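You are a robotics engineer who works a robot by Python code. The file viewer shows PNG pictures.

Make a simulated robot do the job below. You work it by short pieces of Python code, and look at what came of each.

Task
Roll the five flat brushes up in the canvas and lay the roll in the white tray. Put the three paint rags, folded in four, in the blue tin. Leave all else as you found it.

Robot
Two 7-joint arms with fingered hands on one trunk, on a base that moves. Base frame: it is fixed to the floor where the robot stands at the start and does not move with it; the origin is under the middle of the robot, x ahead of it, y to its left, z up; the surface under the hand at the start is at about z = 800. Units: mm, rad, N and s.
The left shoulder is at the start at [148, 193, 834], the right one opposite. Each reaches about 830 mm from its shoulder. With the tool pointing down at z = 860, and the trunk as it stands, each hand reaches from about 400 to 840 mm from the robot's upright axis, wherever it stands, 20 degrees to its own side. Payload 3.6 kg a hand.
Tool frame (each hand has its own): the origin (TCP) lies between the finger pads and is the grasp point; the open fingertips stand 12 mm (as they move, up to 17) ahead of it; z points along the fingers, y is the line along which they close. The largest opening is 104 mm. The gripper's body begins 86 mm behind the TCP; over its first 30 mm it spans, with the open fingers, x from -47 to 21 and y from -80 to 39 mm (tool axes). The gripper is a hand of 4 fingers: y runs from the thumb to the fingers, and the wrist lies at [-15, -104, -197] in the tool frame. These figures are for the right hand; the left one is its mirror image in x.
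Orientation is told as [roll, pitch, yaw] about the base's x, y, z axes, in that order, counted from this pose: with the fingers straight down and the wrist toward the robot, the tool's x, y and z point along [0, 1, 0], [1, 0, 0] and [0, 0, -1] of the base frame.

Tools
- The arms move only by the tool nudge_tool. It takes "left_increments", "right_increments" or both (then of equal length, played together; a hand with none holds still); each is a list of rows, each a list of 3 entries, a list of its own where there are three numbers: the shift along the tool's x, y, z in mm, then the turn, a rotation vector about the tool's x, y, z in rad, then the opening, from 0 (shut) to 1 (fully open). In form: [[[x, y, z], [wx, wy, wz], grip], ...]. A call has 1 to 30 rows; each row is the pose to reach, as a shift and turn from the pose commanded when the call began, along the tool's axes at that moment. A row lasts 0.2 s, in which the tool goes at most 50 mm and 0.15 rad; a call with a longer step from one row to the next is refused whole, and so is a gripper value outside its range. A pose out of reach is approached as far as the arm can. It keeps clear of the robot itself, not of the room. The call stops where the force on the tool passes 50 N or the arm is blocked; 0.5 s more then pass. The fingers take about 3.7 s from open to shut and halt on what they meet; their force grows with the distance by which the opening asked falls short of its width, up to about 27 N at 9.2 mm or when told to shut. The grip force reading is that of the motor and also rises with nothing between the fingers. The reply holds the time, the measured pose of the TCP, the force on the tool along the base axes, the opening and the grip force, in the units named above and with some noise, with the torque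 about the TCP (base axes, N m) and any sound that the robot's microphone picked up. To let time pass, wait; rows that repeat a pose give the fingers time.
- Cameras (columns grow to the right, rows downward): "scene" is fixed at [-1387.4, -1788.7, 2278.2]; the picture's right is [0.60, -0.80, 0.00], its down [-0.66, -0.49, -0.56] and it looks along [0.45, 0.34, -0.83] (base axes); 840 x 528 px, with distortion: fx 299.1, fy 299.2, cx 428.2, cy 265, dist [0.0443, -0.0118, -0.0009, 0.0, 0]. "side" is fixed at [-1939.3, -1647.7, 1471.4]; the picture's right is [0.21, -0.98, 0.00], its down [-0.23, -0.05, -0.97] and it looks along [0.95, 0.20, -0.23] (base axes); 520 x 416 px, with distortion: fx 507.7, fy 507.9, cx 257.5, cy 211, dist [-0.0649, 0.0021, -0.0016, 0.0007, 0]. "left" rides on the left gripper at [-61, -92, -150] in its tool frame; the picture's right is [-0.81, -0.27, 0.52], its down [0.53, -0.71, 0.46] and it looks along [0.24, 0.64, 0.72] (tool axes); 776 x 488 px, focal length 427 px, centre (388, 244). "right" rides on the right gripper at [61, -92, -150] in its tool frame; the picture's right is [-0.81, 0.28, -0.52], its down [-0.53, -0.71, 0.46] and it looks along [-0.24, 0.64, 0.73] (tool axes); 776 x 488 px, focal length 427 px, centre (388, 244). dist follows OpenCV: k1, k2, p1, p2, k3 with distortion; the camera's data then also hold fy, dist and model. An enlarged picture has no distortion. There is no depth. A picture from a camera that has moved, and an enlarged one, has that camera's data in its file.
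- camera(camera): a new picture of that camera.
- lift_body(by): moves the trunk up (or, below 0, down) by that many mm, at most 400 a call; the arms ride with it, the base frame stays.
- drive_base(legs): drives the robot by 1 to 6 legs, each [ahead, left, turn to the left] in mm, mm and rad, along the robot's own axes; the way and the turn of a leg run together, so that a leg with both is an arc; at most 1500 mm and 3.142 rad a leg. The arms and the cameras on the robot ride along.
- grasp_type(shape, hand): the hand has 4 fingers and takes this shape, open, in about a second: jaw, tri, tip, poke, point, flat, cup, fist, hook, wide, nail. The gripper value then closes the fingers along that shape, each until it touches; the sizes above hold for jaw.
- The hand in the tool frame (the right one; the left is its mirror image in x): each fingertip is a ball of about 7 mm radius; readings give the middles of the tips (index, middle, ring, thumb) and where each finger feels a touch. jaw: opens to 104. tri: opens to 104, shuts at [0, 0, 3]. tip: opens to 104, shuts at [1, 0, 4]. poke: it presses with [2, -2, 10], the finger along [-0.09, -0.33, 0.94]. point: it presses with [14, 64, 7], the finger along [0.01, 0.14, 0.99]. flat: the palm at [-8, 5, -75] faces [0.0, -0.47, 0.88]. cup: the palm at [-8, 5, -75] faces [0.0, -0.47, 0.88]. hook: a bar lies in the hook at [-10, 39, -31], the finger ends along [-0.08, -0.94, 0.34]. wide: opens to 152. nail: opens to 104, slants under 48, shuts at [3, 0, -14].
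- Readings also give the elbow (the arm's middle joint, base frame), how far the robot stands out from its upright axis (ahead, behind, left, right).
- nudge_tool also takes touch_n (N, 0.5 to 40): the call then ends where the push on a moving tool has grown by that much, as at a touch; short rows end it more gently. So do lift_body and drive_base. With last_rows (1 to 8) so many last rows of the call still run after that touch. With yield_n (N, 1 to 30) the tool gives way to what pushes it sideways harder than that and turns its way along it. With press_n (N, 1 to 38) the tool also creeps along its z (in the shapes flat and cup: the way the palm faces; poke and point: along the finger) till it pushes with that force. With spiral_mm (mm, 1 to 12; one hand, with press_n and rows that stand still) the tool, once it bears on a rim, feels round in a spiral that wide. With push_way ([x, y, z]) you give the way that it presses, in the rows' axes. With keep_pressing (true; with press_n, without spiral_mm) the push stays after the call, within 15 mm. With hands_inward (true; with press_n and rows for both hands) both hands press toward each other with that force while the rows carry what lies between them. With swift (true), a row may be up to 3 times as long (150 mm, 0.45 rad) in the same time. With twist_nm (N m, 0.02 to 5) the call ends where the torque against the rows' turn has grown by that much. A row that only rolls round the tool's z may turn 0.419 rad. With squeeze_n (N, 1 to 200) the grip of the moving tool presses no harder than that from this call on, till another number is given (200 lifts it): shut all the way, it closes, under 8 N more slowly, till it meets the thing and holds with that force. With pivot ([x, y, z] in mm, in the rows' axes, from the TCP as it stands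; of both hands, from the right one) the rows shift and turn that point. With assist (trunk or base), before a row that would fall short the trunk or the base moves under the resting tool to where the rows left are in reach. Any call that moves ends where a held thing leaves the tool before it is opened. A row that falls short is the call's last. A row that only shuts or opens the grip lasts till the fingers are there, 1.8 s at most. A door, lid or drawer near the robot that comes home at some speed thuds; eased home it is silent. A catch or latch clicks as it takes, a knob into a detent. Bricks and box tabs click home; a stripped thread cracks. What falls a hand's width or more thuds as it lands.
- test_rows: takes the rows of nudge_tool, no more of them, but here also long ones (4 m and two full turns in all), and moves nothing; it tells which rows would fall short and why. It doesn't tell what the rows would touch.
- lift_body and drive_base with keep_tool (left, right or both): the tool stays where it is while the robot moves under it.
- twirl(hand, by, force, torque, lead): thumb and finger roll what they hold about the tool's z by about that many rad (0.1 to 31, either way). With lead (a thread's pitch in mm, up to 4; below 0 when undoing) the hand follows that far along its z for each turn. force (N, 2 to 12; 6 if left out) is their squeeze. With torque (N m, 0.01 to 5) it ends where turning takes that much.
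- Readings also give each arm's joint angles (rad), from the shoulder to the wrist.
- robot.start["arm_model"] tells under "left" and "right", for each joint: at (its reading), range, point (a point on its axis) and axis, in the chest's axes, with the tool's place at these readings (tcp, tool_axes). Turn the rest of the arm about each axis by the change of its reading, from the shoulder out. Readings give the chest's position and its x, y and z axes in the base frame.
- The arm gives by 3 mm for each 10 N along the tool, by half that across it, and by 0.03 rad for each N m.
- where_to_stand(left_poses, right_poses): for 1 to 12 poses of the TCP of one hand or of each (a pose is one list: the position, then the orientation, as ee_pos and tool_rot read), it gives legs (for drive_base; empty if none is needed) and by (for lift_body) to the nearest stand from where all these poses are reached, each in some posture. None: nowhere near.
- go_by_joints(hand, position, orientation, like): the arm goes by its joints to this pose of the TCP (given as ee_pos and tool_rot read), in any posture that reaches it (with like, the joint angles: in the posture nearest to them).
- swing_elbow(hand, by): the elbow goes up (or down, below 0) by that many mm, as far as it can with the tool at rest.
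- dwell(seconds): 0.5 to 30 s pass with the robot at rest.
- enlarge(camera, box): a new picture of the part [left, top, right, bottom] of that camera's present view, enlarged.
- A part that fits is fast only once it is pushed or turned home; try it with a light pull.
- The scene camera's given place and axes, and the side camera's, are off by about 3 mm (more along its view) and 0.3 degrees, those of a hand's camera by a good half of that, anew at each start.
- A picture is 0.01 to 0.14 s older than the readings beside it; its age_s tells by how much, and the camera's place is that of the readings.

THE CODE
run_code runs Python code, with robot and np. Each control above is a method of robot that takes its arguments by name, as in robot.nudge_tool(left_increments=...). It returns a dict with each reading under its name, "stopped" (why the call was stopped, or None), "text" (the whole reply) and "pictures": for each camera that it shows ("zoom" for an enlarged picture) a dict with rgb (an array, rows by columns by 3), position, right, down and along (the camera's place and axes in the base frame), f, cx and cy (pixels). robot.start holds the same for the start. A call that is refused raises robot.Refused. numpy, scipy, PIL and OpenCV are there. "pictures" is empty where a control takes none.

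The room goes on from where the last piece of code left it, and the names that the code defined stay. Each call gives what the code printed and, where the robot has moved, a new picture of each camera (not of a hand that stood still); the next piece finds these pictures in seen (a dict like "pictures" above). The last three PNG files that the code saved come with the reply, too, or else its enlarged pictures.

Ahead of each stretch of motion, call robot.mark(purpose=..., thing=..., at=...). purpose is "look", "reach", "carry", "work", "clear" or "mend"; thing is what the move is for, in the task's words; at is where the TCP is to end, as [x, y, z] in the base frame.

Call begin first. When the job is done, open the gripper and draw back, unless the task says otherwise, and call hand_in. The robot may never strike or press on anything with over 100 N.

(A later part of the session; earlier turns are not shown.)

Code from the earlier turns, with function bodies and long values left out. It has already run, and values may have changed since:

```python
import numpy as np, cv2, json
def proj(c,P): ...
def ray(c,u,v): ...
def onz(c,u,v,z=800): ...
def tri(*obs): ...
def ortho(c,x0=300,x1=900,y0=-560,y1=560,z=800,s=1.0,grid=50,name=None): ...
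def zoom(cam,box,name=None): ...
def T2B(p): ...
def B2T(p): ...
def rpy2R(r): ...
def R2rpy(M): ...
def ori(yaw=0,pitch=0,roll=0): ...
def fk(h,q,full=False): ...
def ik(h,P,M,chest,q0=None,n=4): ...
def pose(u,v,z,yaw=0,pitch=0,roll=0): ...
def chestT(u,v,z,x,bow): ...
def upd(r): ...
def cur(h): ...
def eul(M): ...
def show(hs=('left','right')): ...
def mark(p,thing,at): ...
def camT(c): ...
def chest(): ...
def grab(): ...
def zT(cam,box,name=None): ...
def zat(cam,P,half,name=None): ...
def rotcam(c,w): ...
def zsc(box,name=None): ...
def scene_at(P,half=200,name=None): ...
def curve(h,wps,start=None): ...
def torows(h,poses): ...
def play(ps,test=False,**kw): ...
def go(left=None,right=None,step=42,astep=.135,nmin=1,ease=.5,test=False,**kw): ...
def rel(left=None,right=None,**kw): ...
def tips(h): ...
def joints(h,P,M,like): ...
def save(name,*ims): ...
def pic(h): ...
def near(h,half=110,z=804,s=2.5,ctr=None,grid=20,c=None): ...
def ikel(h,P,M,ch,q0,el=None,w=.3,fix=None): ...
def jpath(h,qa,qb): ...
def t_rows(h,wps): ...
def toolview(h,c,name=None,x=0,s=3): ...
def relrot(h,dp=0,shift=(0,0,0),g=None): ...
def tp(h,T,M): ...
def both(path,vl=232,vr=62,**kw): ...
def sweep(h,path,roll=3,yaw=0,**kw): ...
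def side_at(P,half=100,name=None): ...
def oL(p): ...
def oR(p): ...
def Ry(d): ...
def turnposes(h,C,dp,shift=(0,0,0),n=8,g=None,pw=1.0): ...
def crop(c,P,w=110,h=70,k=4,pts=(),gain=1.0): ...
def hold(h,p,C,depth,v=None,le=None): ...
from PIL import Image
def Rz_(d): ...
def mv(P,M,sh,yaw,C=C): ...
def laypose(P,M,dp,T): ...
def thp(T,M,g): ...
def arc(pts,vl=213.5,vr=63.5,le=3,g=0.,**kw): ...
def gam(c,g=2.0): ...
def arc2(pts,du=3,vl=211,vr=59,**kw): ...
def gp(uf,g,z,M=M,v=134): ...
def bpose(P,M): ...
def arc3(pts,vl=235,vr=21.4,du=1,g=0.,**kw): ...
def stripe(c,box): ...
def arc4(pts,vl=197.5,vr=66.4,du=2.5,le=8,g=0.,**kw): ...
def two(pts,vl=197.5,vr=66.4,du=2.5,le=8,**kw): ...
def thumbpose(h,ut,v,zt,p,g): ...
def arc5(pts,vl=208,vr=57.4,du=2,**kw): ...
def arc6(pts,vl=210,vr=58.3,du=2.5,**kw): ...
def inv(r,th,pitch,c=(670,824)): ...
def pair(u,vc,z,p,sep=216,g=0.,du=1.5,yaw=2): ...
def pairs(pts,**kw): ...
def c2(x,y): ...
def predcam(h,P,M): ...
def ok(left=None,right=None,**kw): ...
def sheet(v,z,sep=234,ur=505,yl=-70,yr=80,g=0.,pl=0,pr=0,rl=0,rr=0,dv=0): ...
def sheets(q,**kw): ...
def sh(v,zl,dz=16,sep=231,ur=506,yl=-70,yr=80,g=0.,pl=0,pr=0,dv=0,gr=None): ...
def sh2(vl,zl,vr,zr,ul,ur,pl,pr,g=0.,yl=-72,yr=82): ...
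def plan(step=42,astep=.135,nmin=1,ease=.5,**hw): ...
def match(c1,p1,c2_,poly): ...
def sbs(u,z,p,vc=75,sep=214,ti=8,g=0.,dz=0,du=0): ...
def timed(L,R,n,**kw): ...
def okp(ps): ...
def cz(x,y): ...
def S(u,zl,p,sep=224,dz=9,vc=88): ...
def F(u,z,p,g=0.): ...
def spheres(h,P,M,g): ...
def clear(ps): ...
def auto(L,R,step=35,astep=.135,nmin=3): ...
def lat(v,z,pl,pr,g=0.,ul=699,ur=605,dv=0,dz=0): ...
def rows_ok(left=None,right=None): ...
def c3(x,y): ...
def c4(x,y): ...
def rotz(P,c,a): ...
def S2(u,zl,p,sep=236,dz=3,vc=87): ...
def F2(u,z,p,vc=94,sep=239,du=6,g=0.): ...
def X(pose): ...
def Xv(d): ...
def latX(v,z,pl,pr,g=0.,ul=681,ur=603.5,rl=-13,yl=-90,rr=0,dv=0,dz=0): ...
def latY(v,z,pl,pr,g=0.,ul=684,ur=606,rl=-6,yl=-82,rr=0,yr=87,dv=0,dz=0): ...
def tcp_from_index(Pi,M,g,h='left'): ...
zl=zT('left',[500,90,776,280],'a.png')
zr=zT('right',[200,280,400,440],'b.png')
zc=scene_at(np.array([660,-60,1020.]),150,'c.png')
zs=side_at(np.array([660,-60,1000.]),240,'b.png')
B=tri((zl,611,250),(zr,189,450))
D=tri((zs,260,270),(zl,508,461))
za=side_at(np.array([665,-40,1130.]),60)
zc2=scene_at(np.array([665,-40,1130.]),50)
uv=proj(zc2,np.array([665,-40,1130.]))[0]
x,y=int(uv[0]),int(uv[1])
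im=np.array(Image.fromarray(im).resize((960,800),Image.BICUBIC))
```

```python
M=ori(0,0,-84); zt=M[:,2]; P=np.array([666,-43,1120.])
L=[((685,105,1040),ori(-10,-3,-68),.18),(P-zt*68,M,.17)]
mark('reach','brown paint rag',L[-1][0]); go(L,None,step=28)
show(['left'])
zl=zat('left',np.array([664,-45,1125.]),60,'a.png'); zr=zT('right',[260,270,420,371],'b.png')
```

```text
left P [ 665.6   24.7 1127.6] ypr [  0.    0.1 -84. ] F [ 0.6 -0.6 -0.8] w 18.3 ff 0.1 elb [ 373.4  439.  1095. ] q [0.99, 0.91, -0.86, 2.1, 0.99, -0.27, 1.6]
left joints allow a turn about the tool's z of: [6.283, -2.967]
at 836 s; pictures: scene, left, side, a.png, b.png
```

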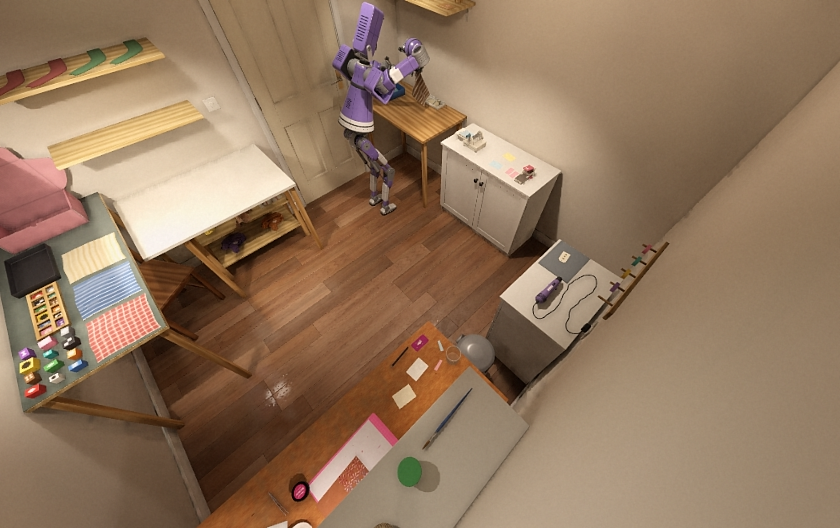

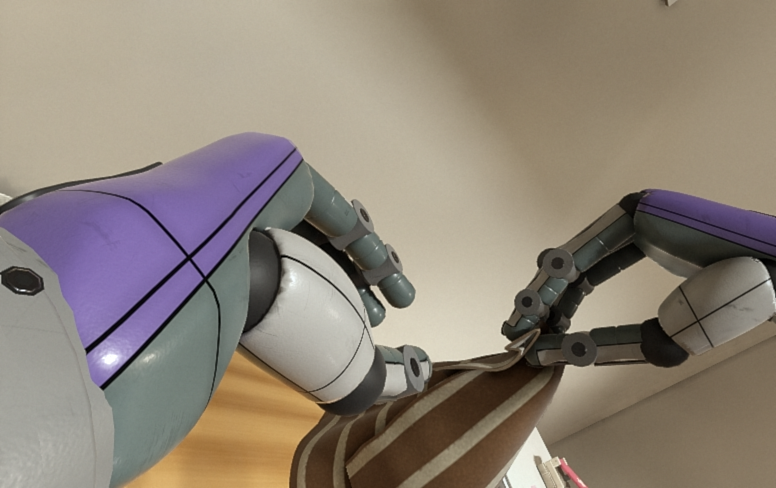

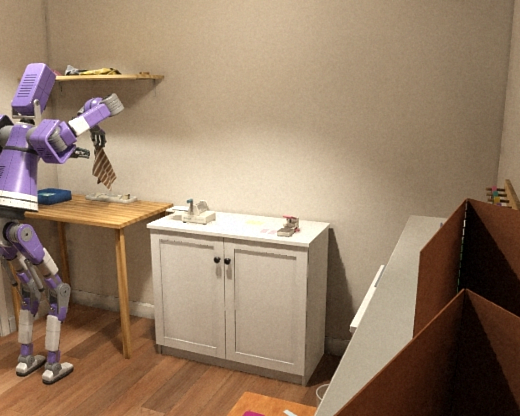

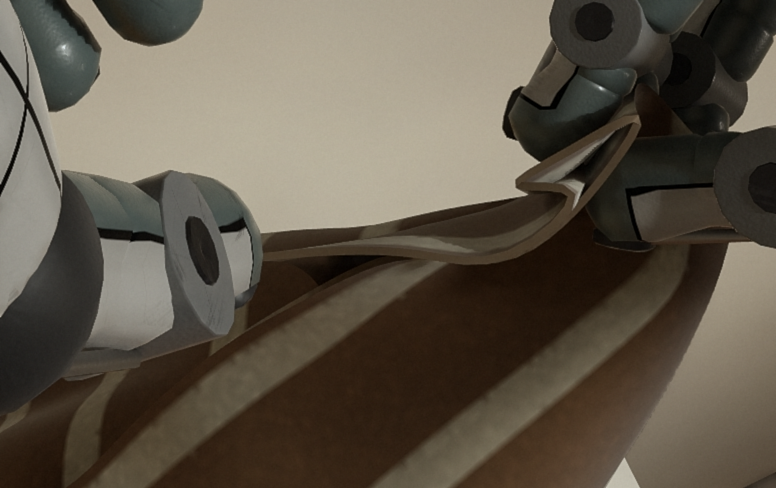

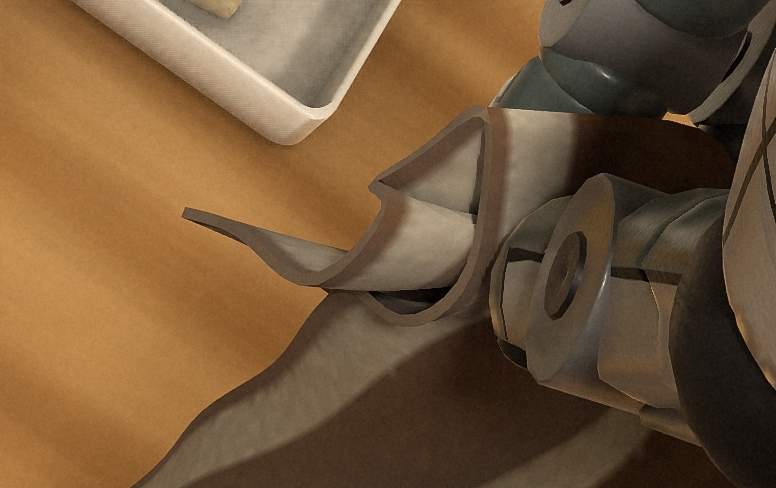

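```python
poly=[(383,200),(370,240),(320,275),(290,272),(250,238),(184,213)]
for p in [(565,212),(520,247),(470,258),(400,252),(340,250),(265,256)]: print(p,match(zl,p,zr,poly))
poly2=[(470,270),(430,318),(390,315),(368,292),(330,291),(280,352),(200,420),(135,486)]
for p in [(390,260),(330,285),(250,335),(160,410),(70,486)]: print('near',p,match(zl,p,zr,poly2))
for zz in (1105,1110,1115,1120): P=onz(zr,184,213,zz); print(P.round(1),proj(zl,P)[0].round())
```

```text
(565, 212) (array([ 654. ,  -42.7, 1152.4]), np.float64(0.0))
(520, 247) (array([ 652.8,  -40.6, 1145. ]), np.float64(0.7))
(470, 258) (array([ 656.3,  -42.2, 1137.2]), np.float64(1.3))
(400, 252) (array([ 662.6,  -44.2, 1126.6]), np.float64(0.7))
(340, 250) (array([ 668.4,  -46.2, 1116.6]), np.float64(0.3))
(265, 256) (array([ 675.6,  -49. , 1102.6]), np.float64(0.5))
near (390, 260) (array([ 663.8,  -49.1, 1122.5]), np.float64(0.0))
near (330, 285) (array([ 666. ,  -51.1, 1110.5]), np.float64(0.1))
near (250, 335) (array([ 666.1,  -52.3, 1093.2]), np.float64(0.1))
near (160, 410) (array([ 663.3,  -52.9, 1072. ]), np.float64(0.0))
near (70, 486) (array([ 664. ,  -56.2, 1048.8]), np.float64(3.0))
[ 673.4  -35.  1105. ] [235. 240.]
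[ 670.8  -34.3 1110. ] [263. 239.]
[ 668.2  -33.7 1115. ] [292. 238.]
[ 665.6  -33.  1120. ] [322. 236.]
at 836 s; pictures: none, as the robot has not moved
```

```python
M=ori(4,0,-84)
L=[((667,-8,1120),M,.17),((669,-42.5,1116),M,.17)]
mark('reach','brown paint rag',L[-1][0]); go(L,None,step=14)
show(['left']); print(tips('left'))
zl=zat('left',np.array([668,-42,1120.]),40,'a.png'); zr=zT('right',[240,260,400,361],'b.png'); za=side_at(np.array([665,-40,1120.]),60); Image.fromarray(za['rgb'][100:320,150:370]).resize((880,880),Image.BICUBIC).save('c.png')
```

```text
left P [ 668.8  -42.4 1116.3] ypr [  4.   -0.2 -84.2] F [ 0.8 -0.2 -0.9] w 18.3 ff 0.0 elb [ 380.1  357.8 1018. ] q [0.83, 0.56, -0.71, 2.1, 0.59, -0.52, 1.71]
left joints allow a turn about the tool's z of: [6.283, -2.269]
[[ 686.   -46.5 1122.1]
 [ 684.1  -44.3 1105.7]
 [ 685.8  -38.1 1088.8]
 [ 651.9  -46.3 1115.5]]
at 837 s; pictures: scene, left, side, a.png, b.png, c.png
```

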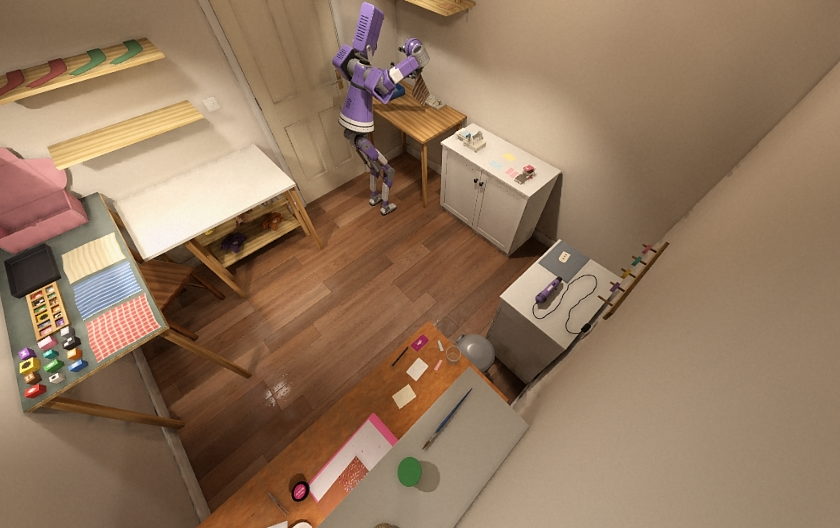

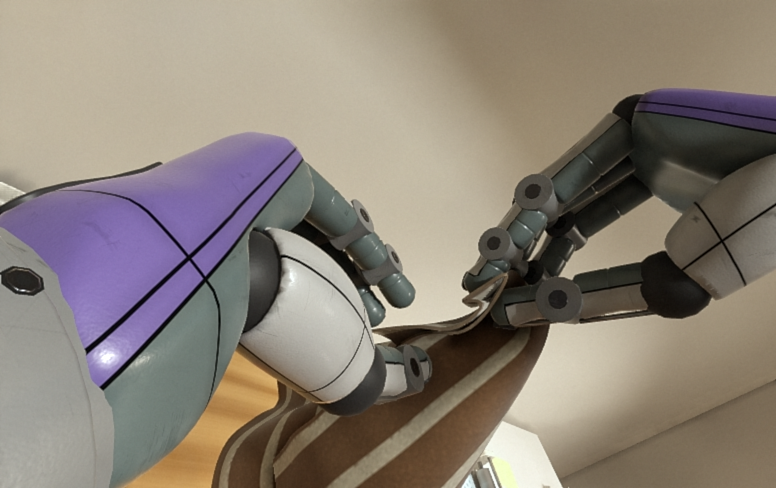

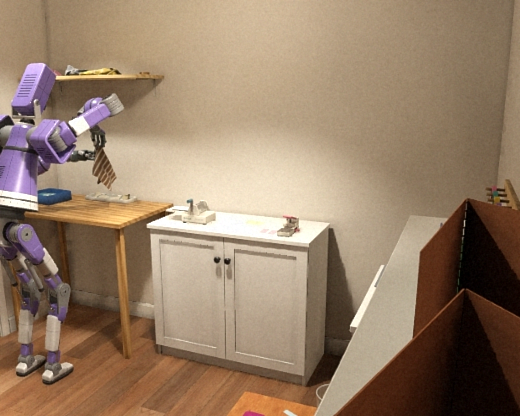

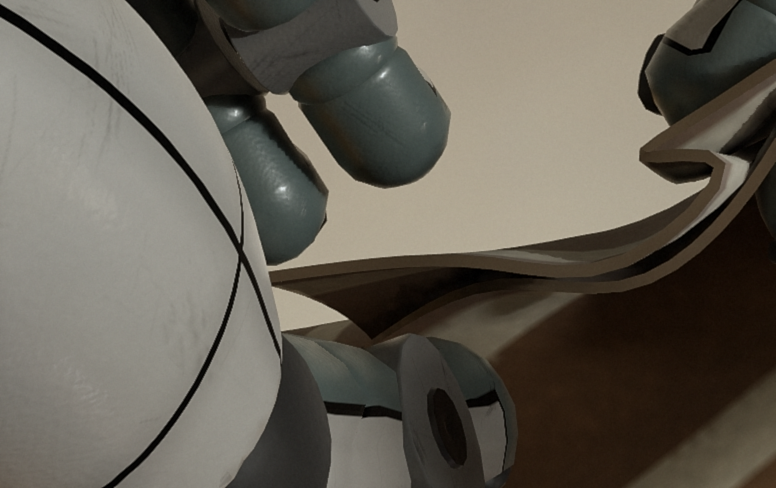

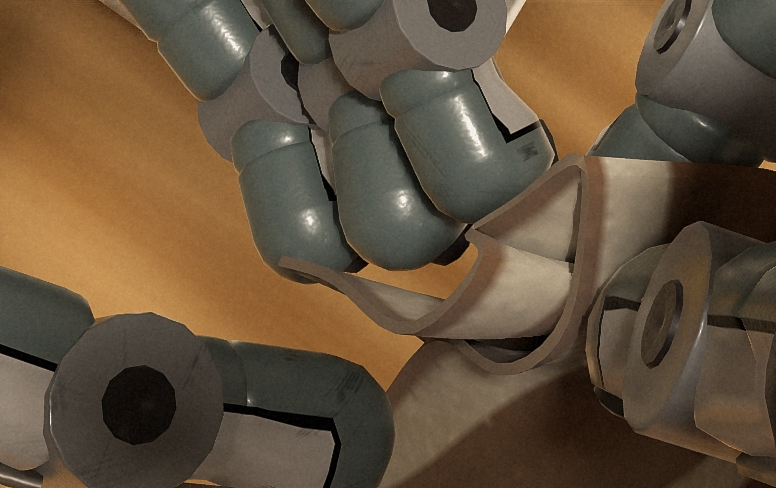

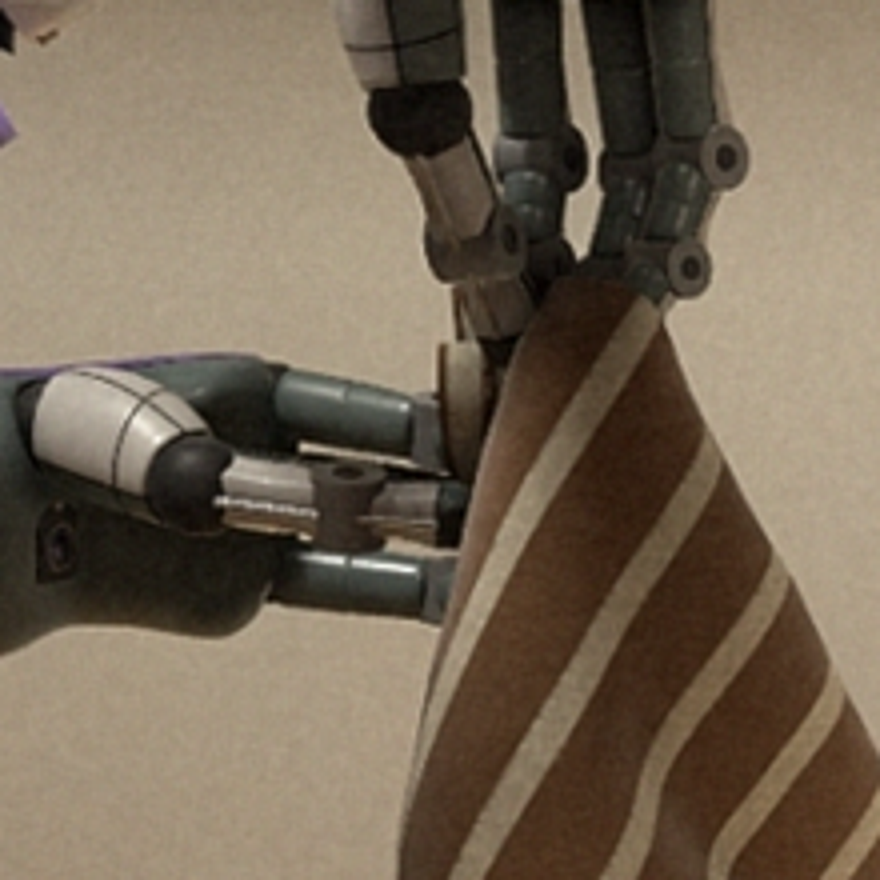

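```python
rel(left=[((.3,-.3,-.5),.11),((.6,-.6,-1),.05),((1,-1,-1.5),0),((1,-1,-1.5),0)],squeeze_n=18)
show(['left']); print(tips('left'))
zl=zat('left',np.array([668,-42,1120.]),40,'a.png'); zr=zT('right',[240,260,400,361],'b.png')
```

```text
left P [ 669.8  -43.3 1114.9] ypr [  4.   -0.2 -84.2] F [ 0.4 -0.5 -1.3] w 5.0 ff 17.6 elb [ 380.4  355.9 1018. ] q [0.83, 0.56, -0.72, 2.1, 0.59, -0.52, 1.71]
left joints allow a turn about the tool's z of: [6.283, -2.269]
[[ 677.7  -46.8 1121.5]
 [ 677.7  -44.4 1103.2]
 [ 674.5  -40.7 1086.8]
 [ 666.6  -43.5 1115.7]]
at 841 s; pictures: scene, left, side, a.png, b.png
```

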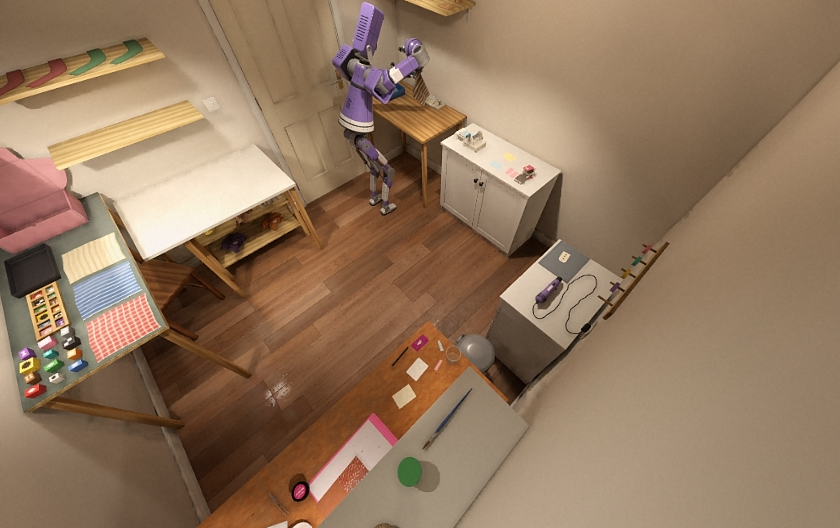

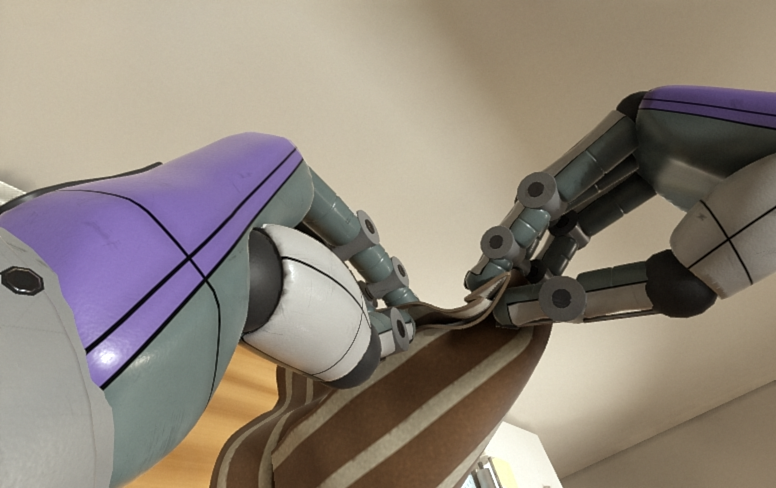

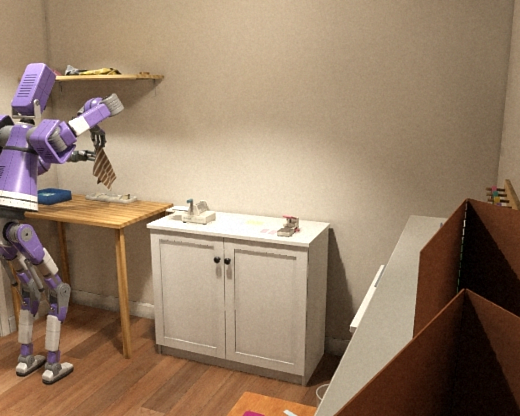

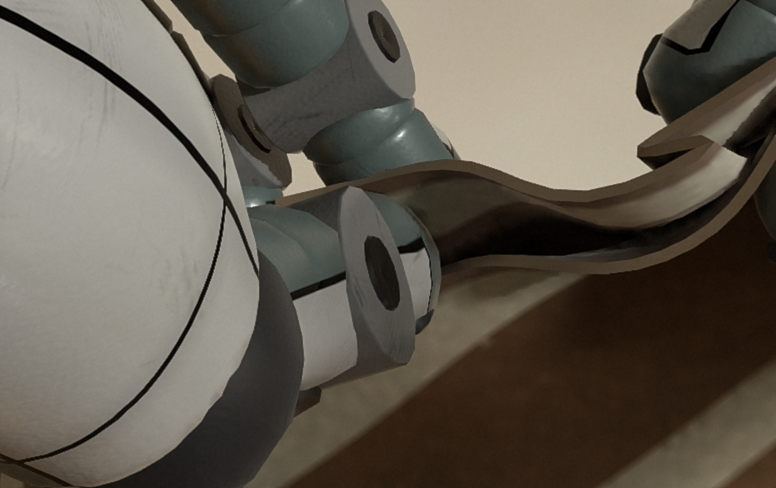

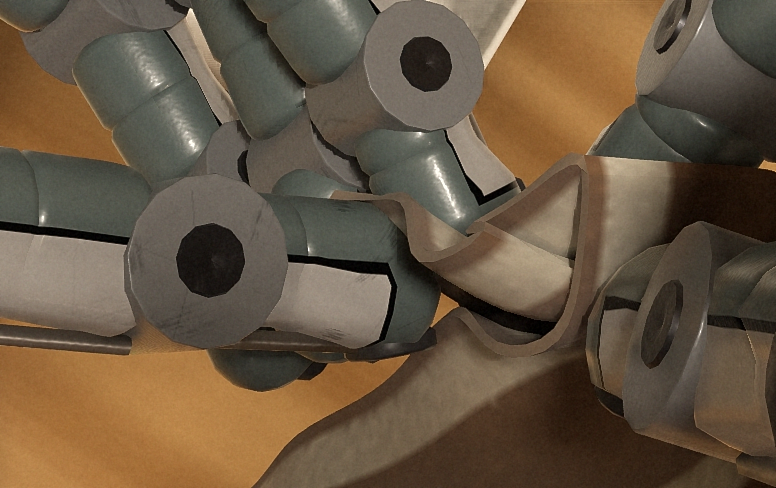

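```python
L=[((670,-20,1118),ori(3,0,-78),0),((668,30,1126),ori(-3,0,-52),0),((664,70,1134),ori(-10,0,-22),0),((662,85,1136),ori(-15,0,0),0)]
R=[((664,-105,1165),ori(6,0,6),.2),((672,-150,1120),ori(10,-2,20),.2),((684,-160,1030),ori(16,-4,38),.2),((690,-125,965),ori(20,-6,50),.18)]
ps=auto(L,R,step=26); print(len(ps['left']),okp(ps),clear(ps).min())
```

```text
21 True 25.0
at 841 s; pictures: scene, side
```

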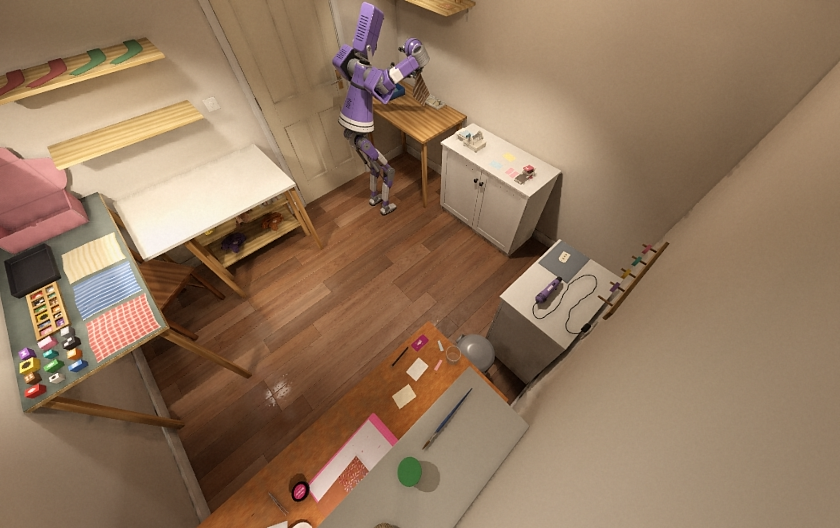

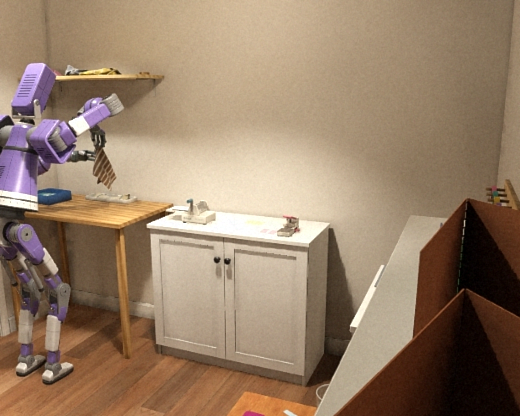

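```python
mark('clear','brown paint rag',cur('right')[0]+[0,-10,6])
rel(right=[((0,-2,0),.08),((0,-5,2),.16),((0,-10,6),.2)])
ps=auto(L,R,step=26)
mark('reach','brown paint rag',R[-1][0]); play(ps)
show()
```

```text
left P [ 662.6   85.1 1135.9] ypr [-15.    0.1  -0.2] F [ 0.7 -0.4 -0.1] w 0.0 ff 17.7 elb [ 487.7  386.6 1231.1] q [1.8, 0.69, -1.14, 2.09, 1.1, -1.6, 1.01]
right P [ 689.8 -123.3  964.4] ypr [19.8 -6.2 50.3] F [ 1.  -2.7  0.2] w 19.7 ff 0.1 elb [ 394.5 -436.4 1173. ] q [1.47, 1.06, -1.54, 1.59, 2.59, -0.49, -0.45]
left joints allow a turn about the tool's z of: [3.491, -2.618] | right joints allow a turn about the tool's z of: [2.967, -1.396]
at 847 s; pictures: scene, right, left, side
```

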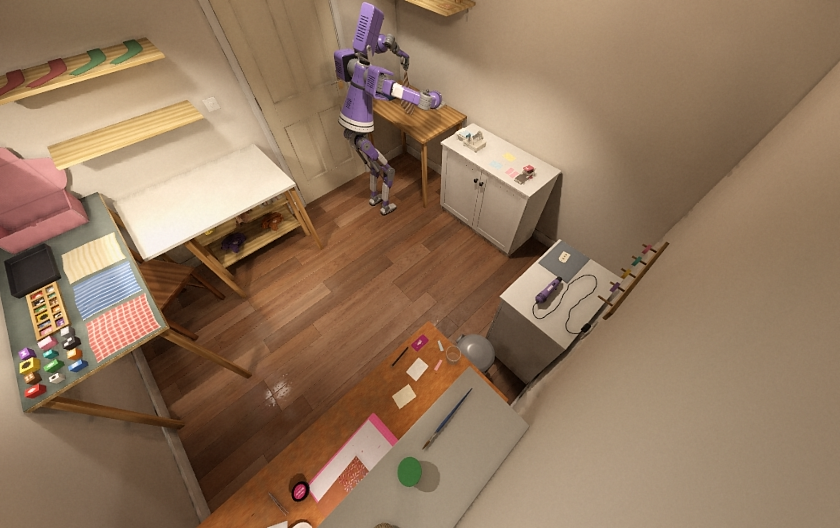

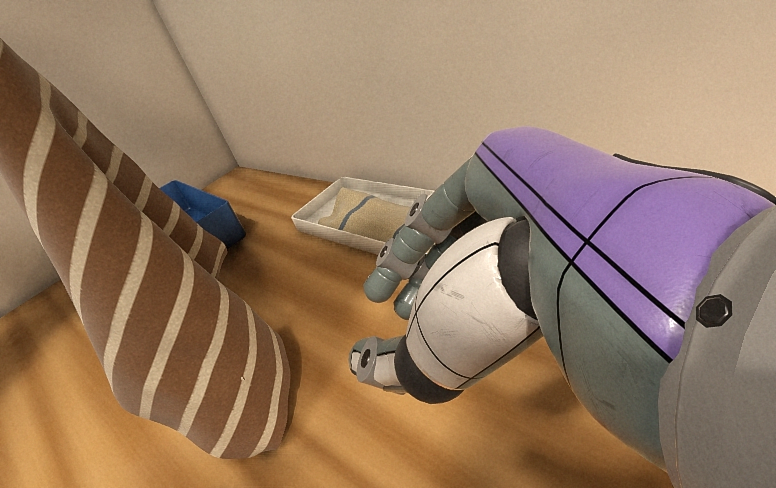

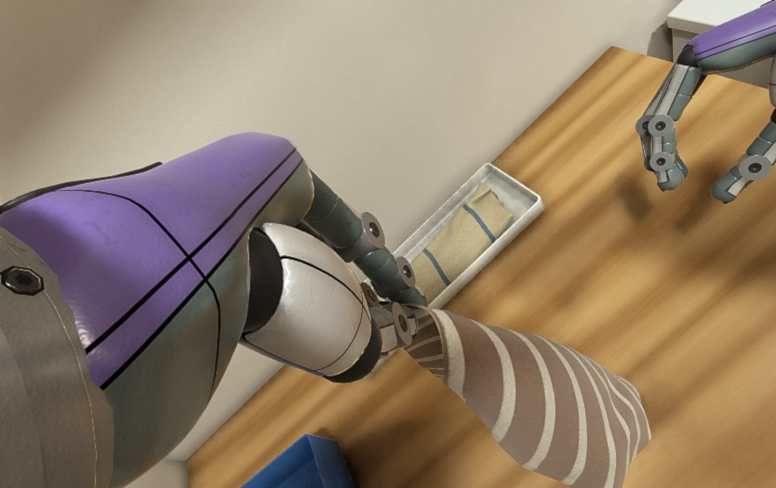

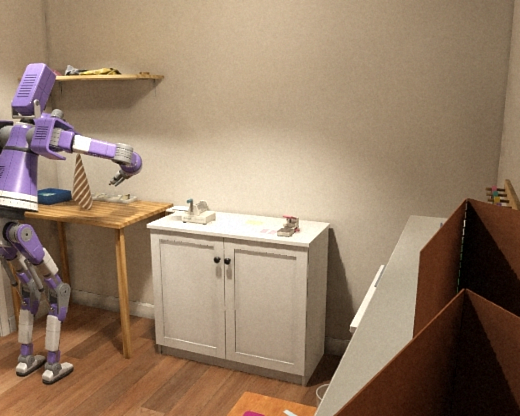

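```python
cL=pic('left'); cR=pic('right'); Image.fromarray(cL['rgb']).resize((1164,732)).save('a.png')
zs=side_at(np.array([660,80,1000.]),200,'b.png'); Image.fromarray(cR['rgb']).resize((1164,732)).save('c.png')
```

```text
at 849 s; pictures: a.png, b.png, c.png
```

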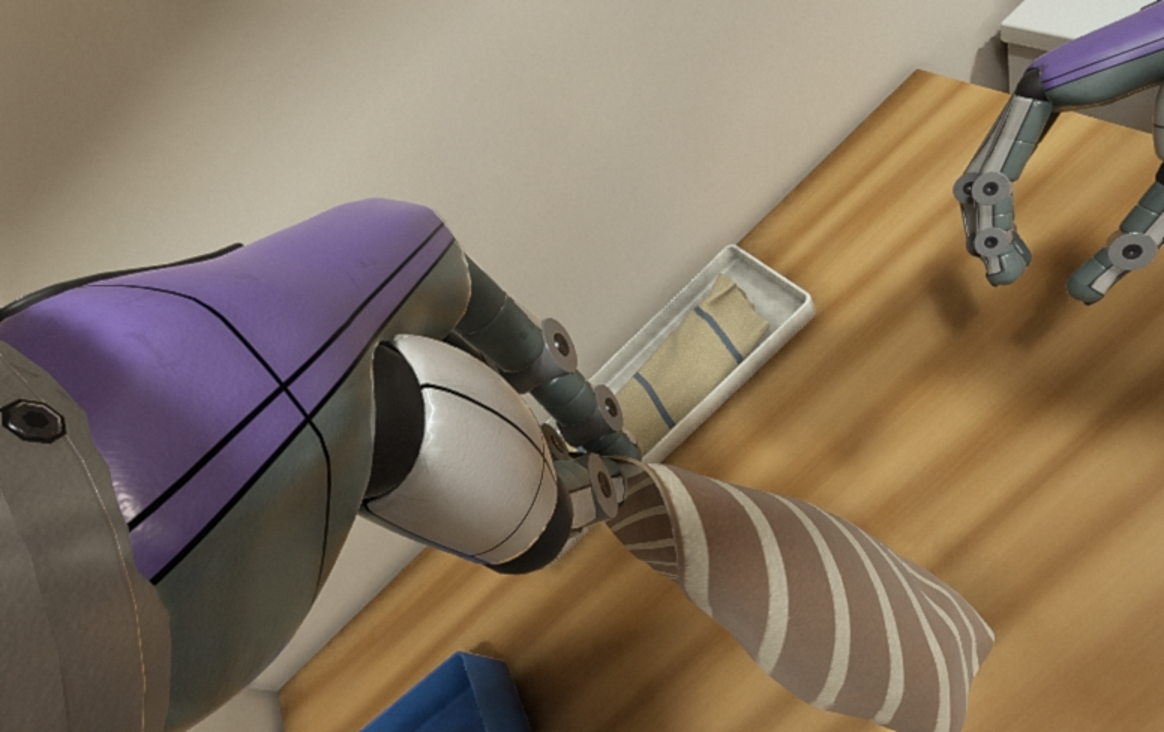

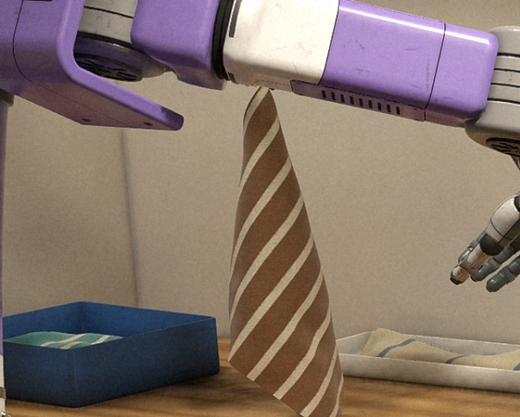

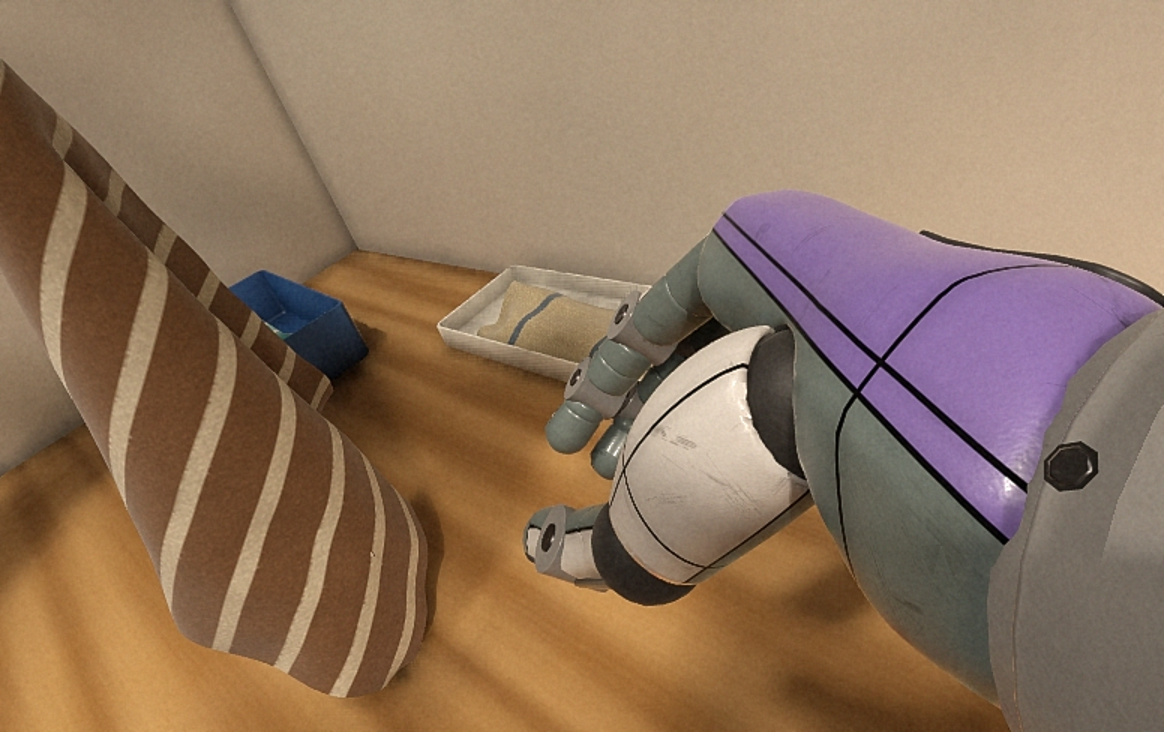

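```python
zr=zT('right',[60,120,330,290],'a.png'); zl=zT('left',[380,280,560,393],'b.png'); zc=scene_at(np.array([660,80,930.]),150,'c.png')
```

```text
at 849 s; pictures: a.png, b.png, c.png
```

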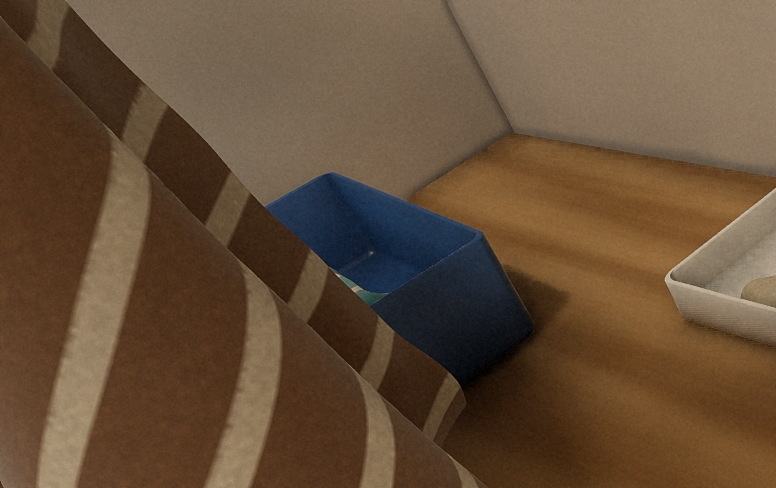

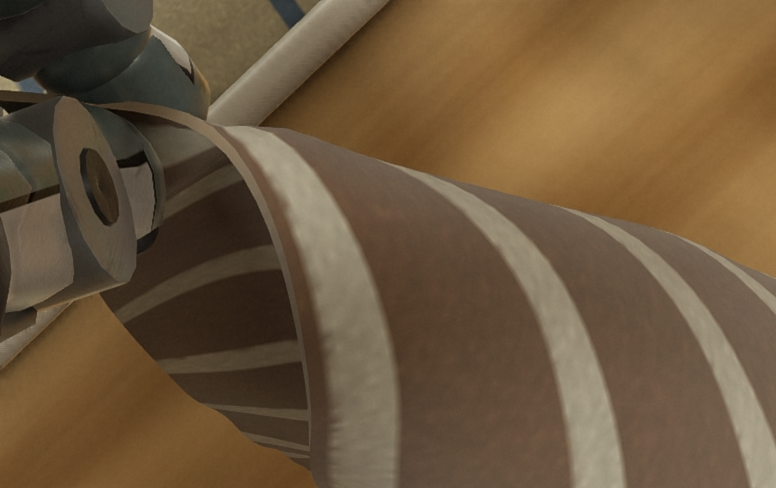

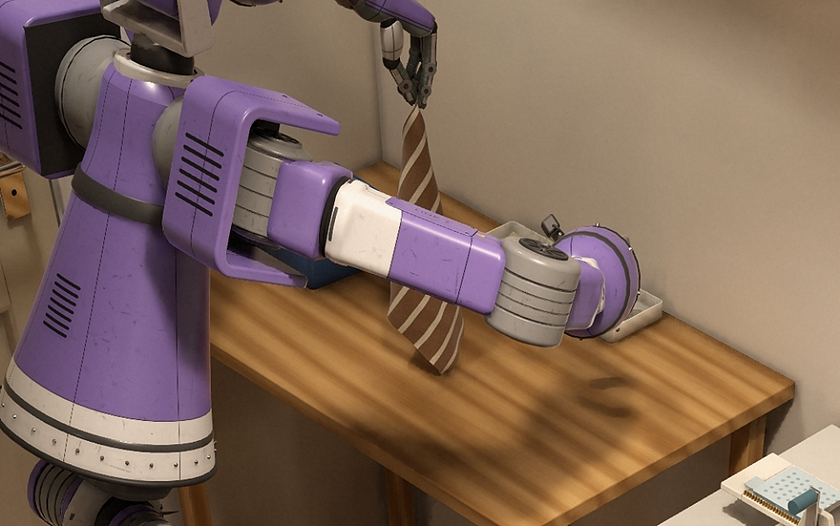

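```python
for yw,rl,P in [(90,0,(690,110,1182)),(90,20,(690,110,1182)),(105,0,(690,130,1182)),(75,25,(690,100,1182)),(110,20,(680,140,1182))]:
    L=[((668,92,1170),ori(5,0,0),0),((680,100,1182),ori(yw/2,0,rl/2),0),(P,ori(yw,0,rl),0)]
    ps=auto(L,None,step=26,astep=.11); print(yw,rl,P,okp(ps),clear(ps).min())
```

```text
90 0 (690, 110, 1182) True 239.0
90 20 (690, 110, 1182) True 239.0
105 0 (690, 130, 1182) True 239.0
75 25 (690, 100, 1182) True 240.0
left hand would fall short: row 30 (row 30: joint 3, 6 at its end (1 is at the shoulder); short by 3.0 mm and 0.052 rad; no clear posture reaches the last pose from here; it does with the base 100.0 mm ahead and 0.0 to the left; it does with the tool turned by [-0.244, -0.035, 0.087] rad about the base axes; with assist the robot looks for a place from which the rows are in reach)
110 20 (680, 140, 1182) False 239.0
at 849 s; pictures: scene, side
```

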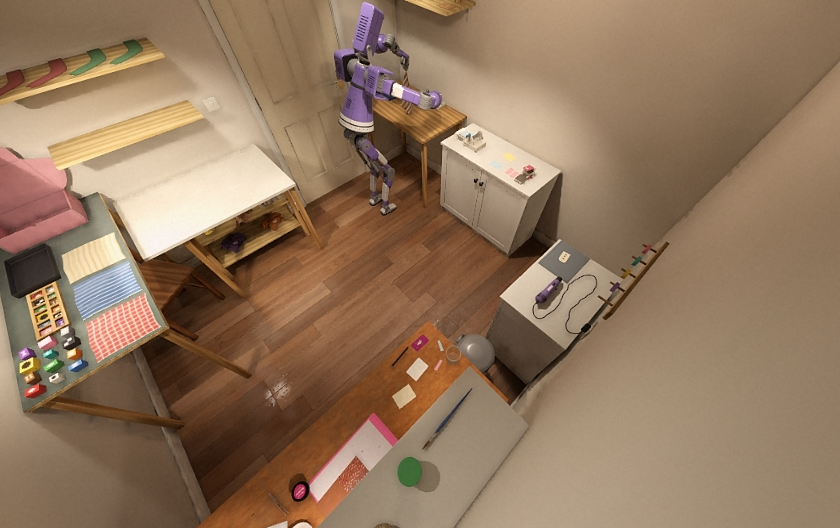

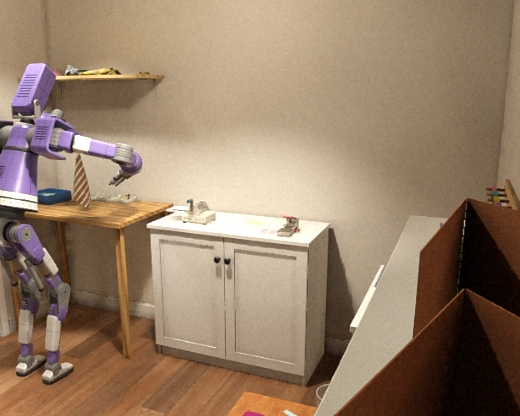

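```python
L=[((668,92,1170),ori(5,0,2),0),((680,100,1184),ori(45,0,10),0),((690,110,1186),ori(90,0,20),0)]
ps=auto(L,None,step=26,astep=.11)
mark('carry','brown paint rag',L[-1][0]); play(ps); show(['left'])
```

```text
left P [ 689.7  109.9 1186.2] ypr [89.9 -0.1 19.8] F [ 0.6 -0.2  0. ] w 0.0 ff 18.2 elb [ 500.1  162.1 1404. ] q [2.51, -0.08, -2.41, 0.93, 2.21, -2.01, 2.03]
left joints allow a turn about the tool's z of: [3.491, 0.0]
at 855 s; pictures: scene, left, side
```

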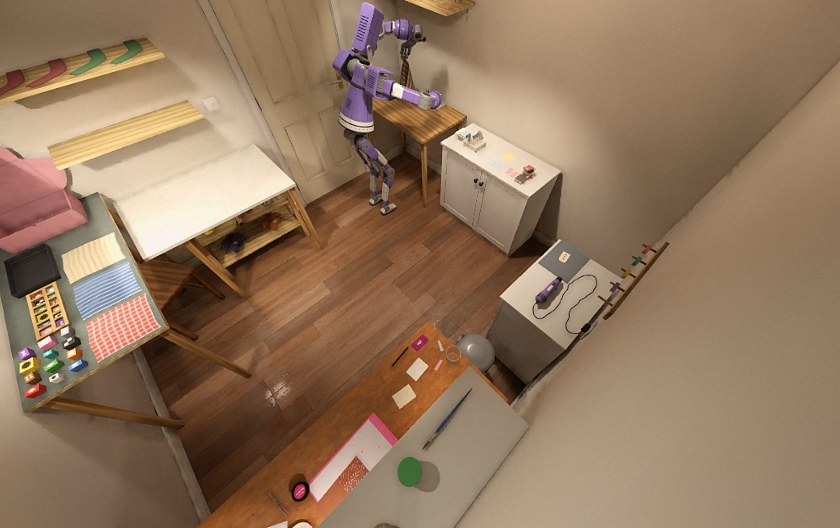

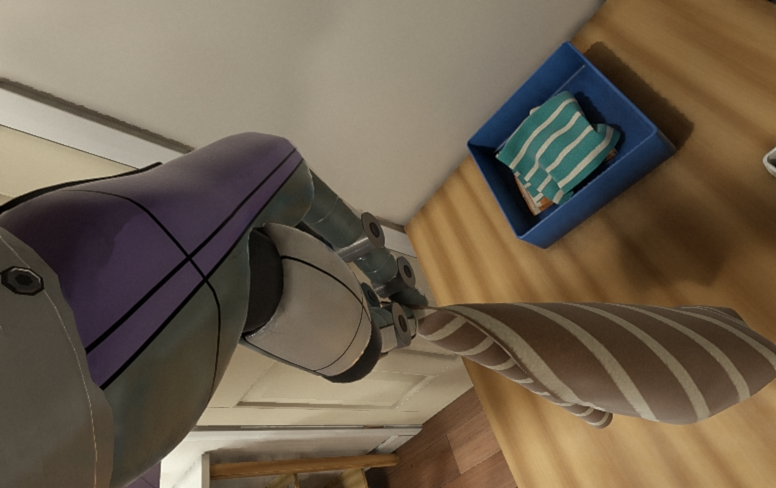

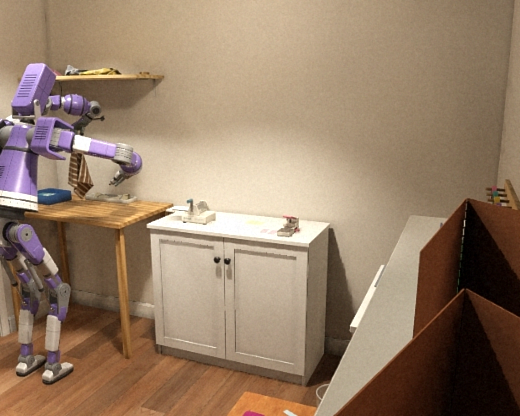

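```python
cL=pic('left'); cR=pic('right'); Image.fromarray(cL['rgb']).resize((1164,732)).save('a.png')
zs=side_at(np.array([690,110,980.]),220,'b.png'); Image.fromarray(cR['rgb']).resize((1164,732)).save('c.png')
```

```text
at 857 s; pictures: a.png, b.png, c.png
```

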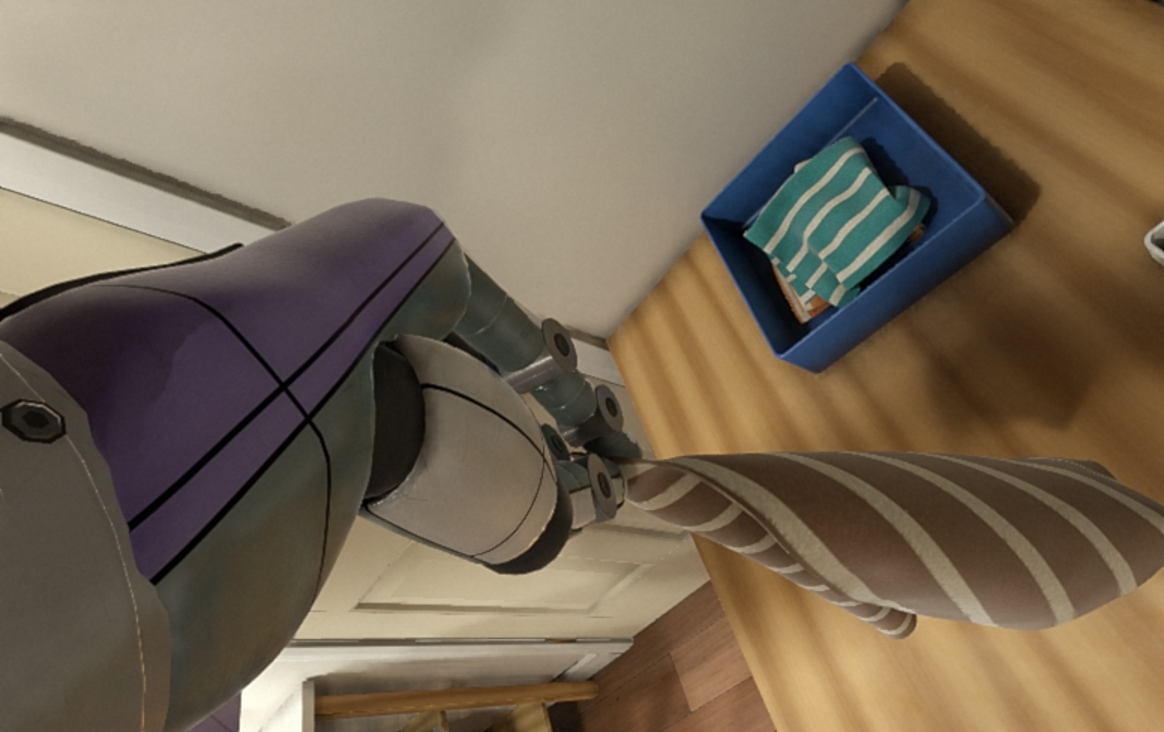

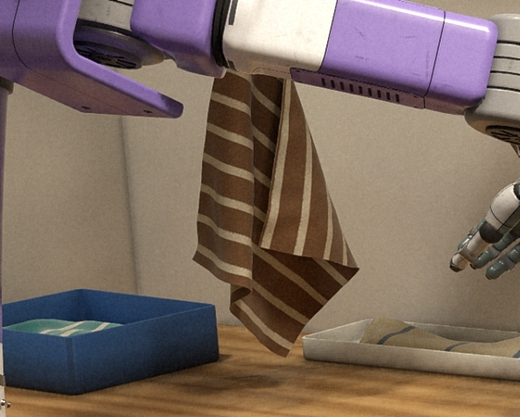

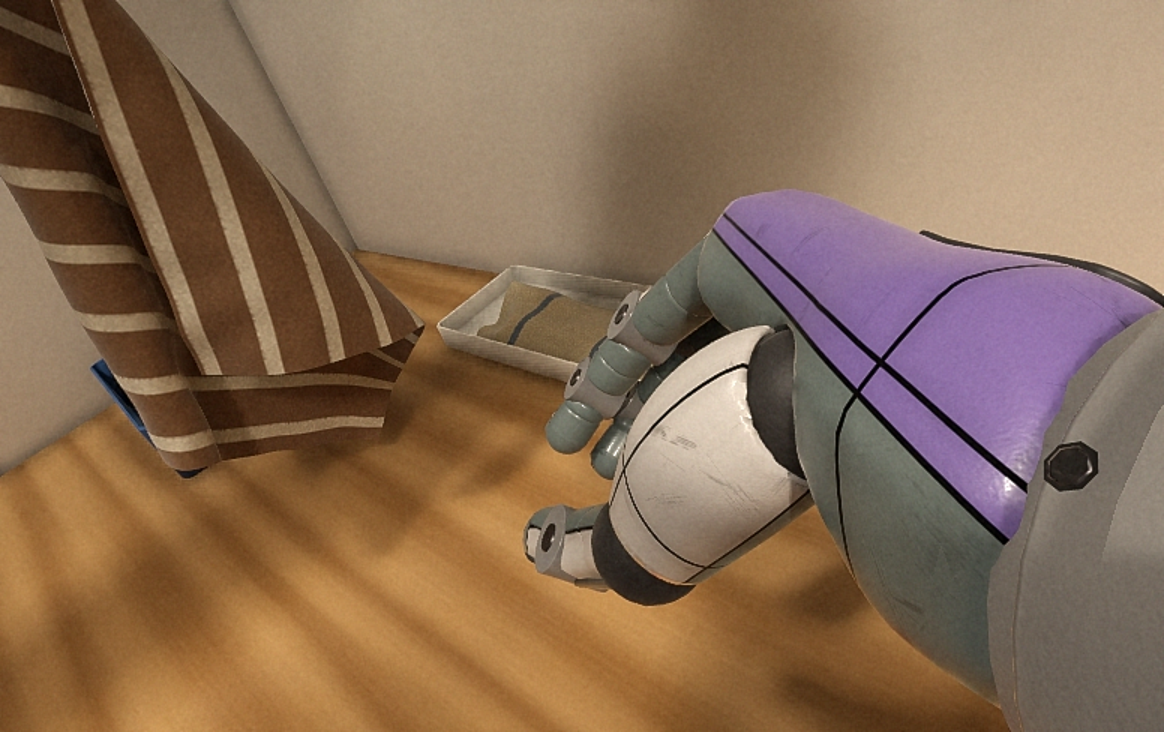

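```python
zr=zT('right',[70,180,310,331],'a.png'); zs=side_at(np.array([690,100,930.]),80,'b.png'); zl=zT('left',[520,290,776,451],'c.png')
```

```text
at 857 s; pictures: a.png, b.png, c.png
```

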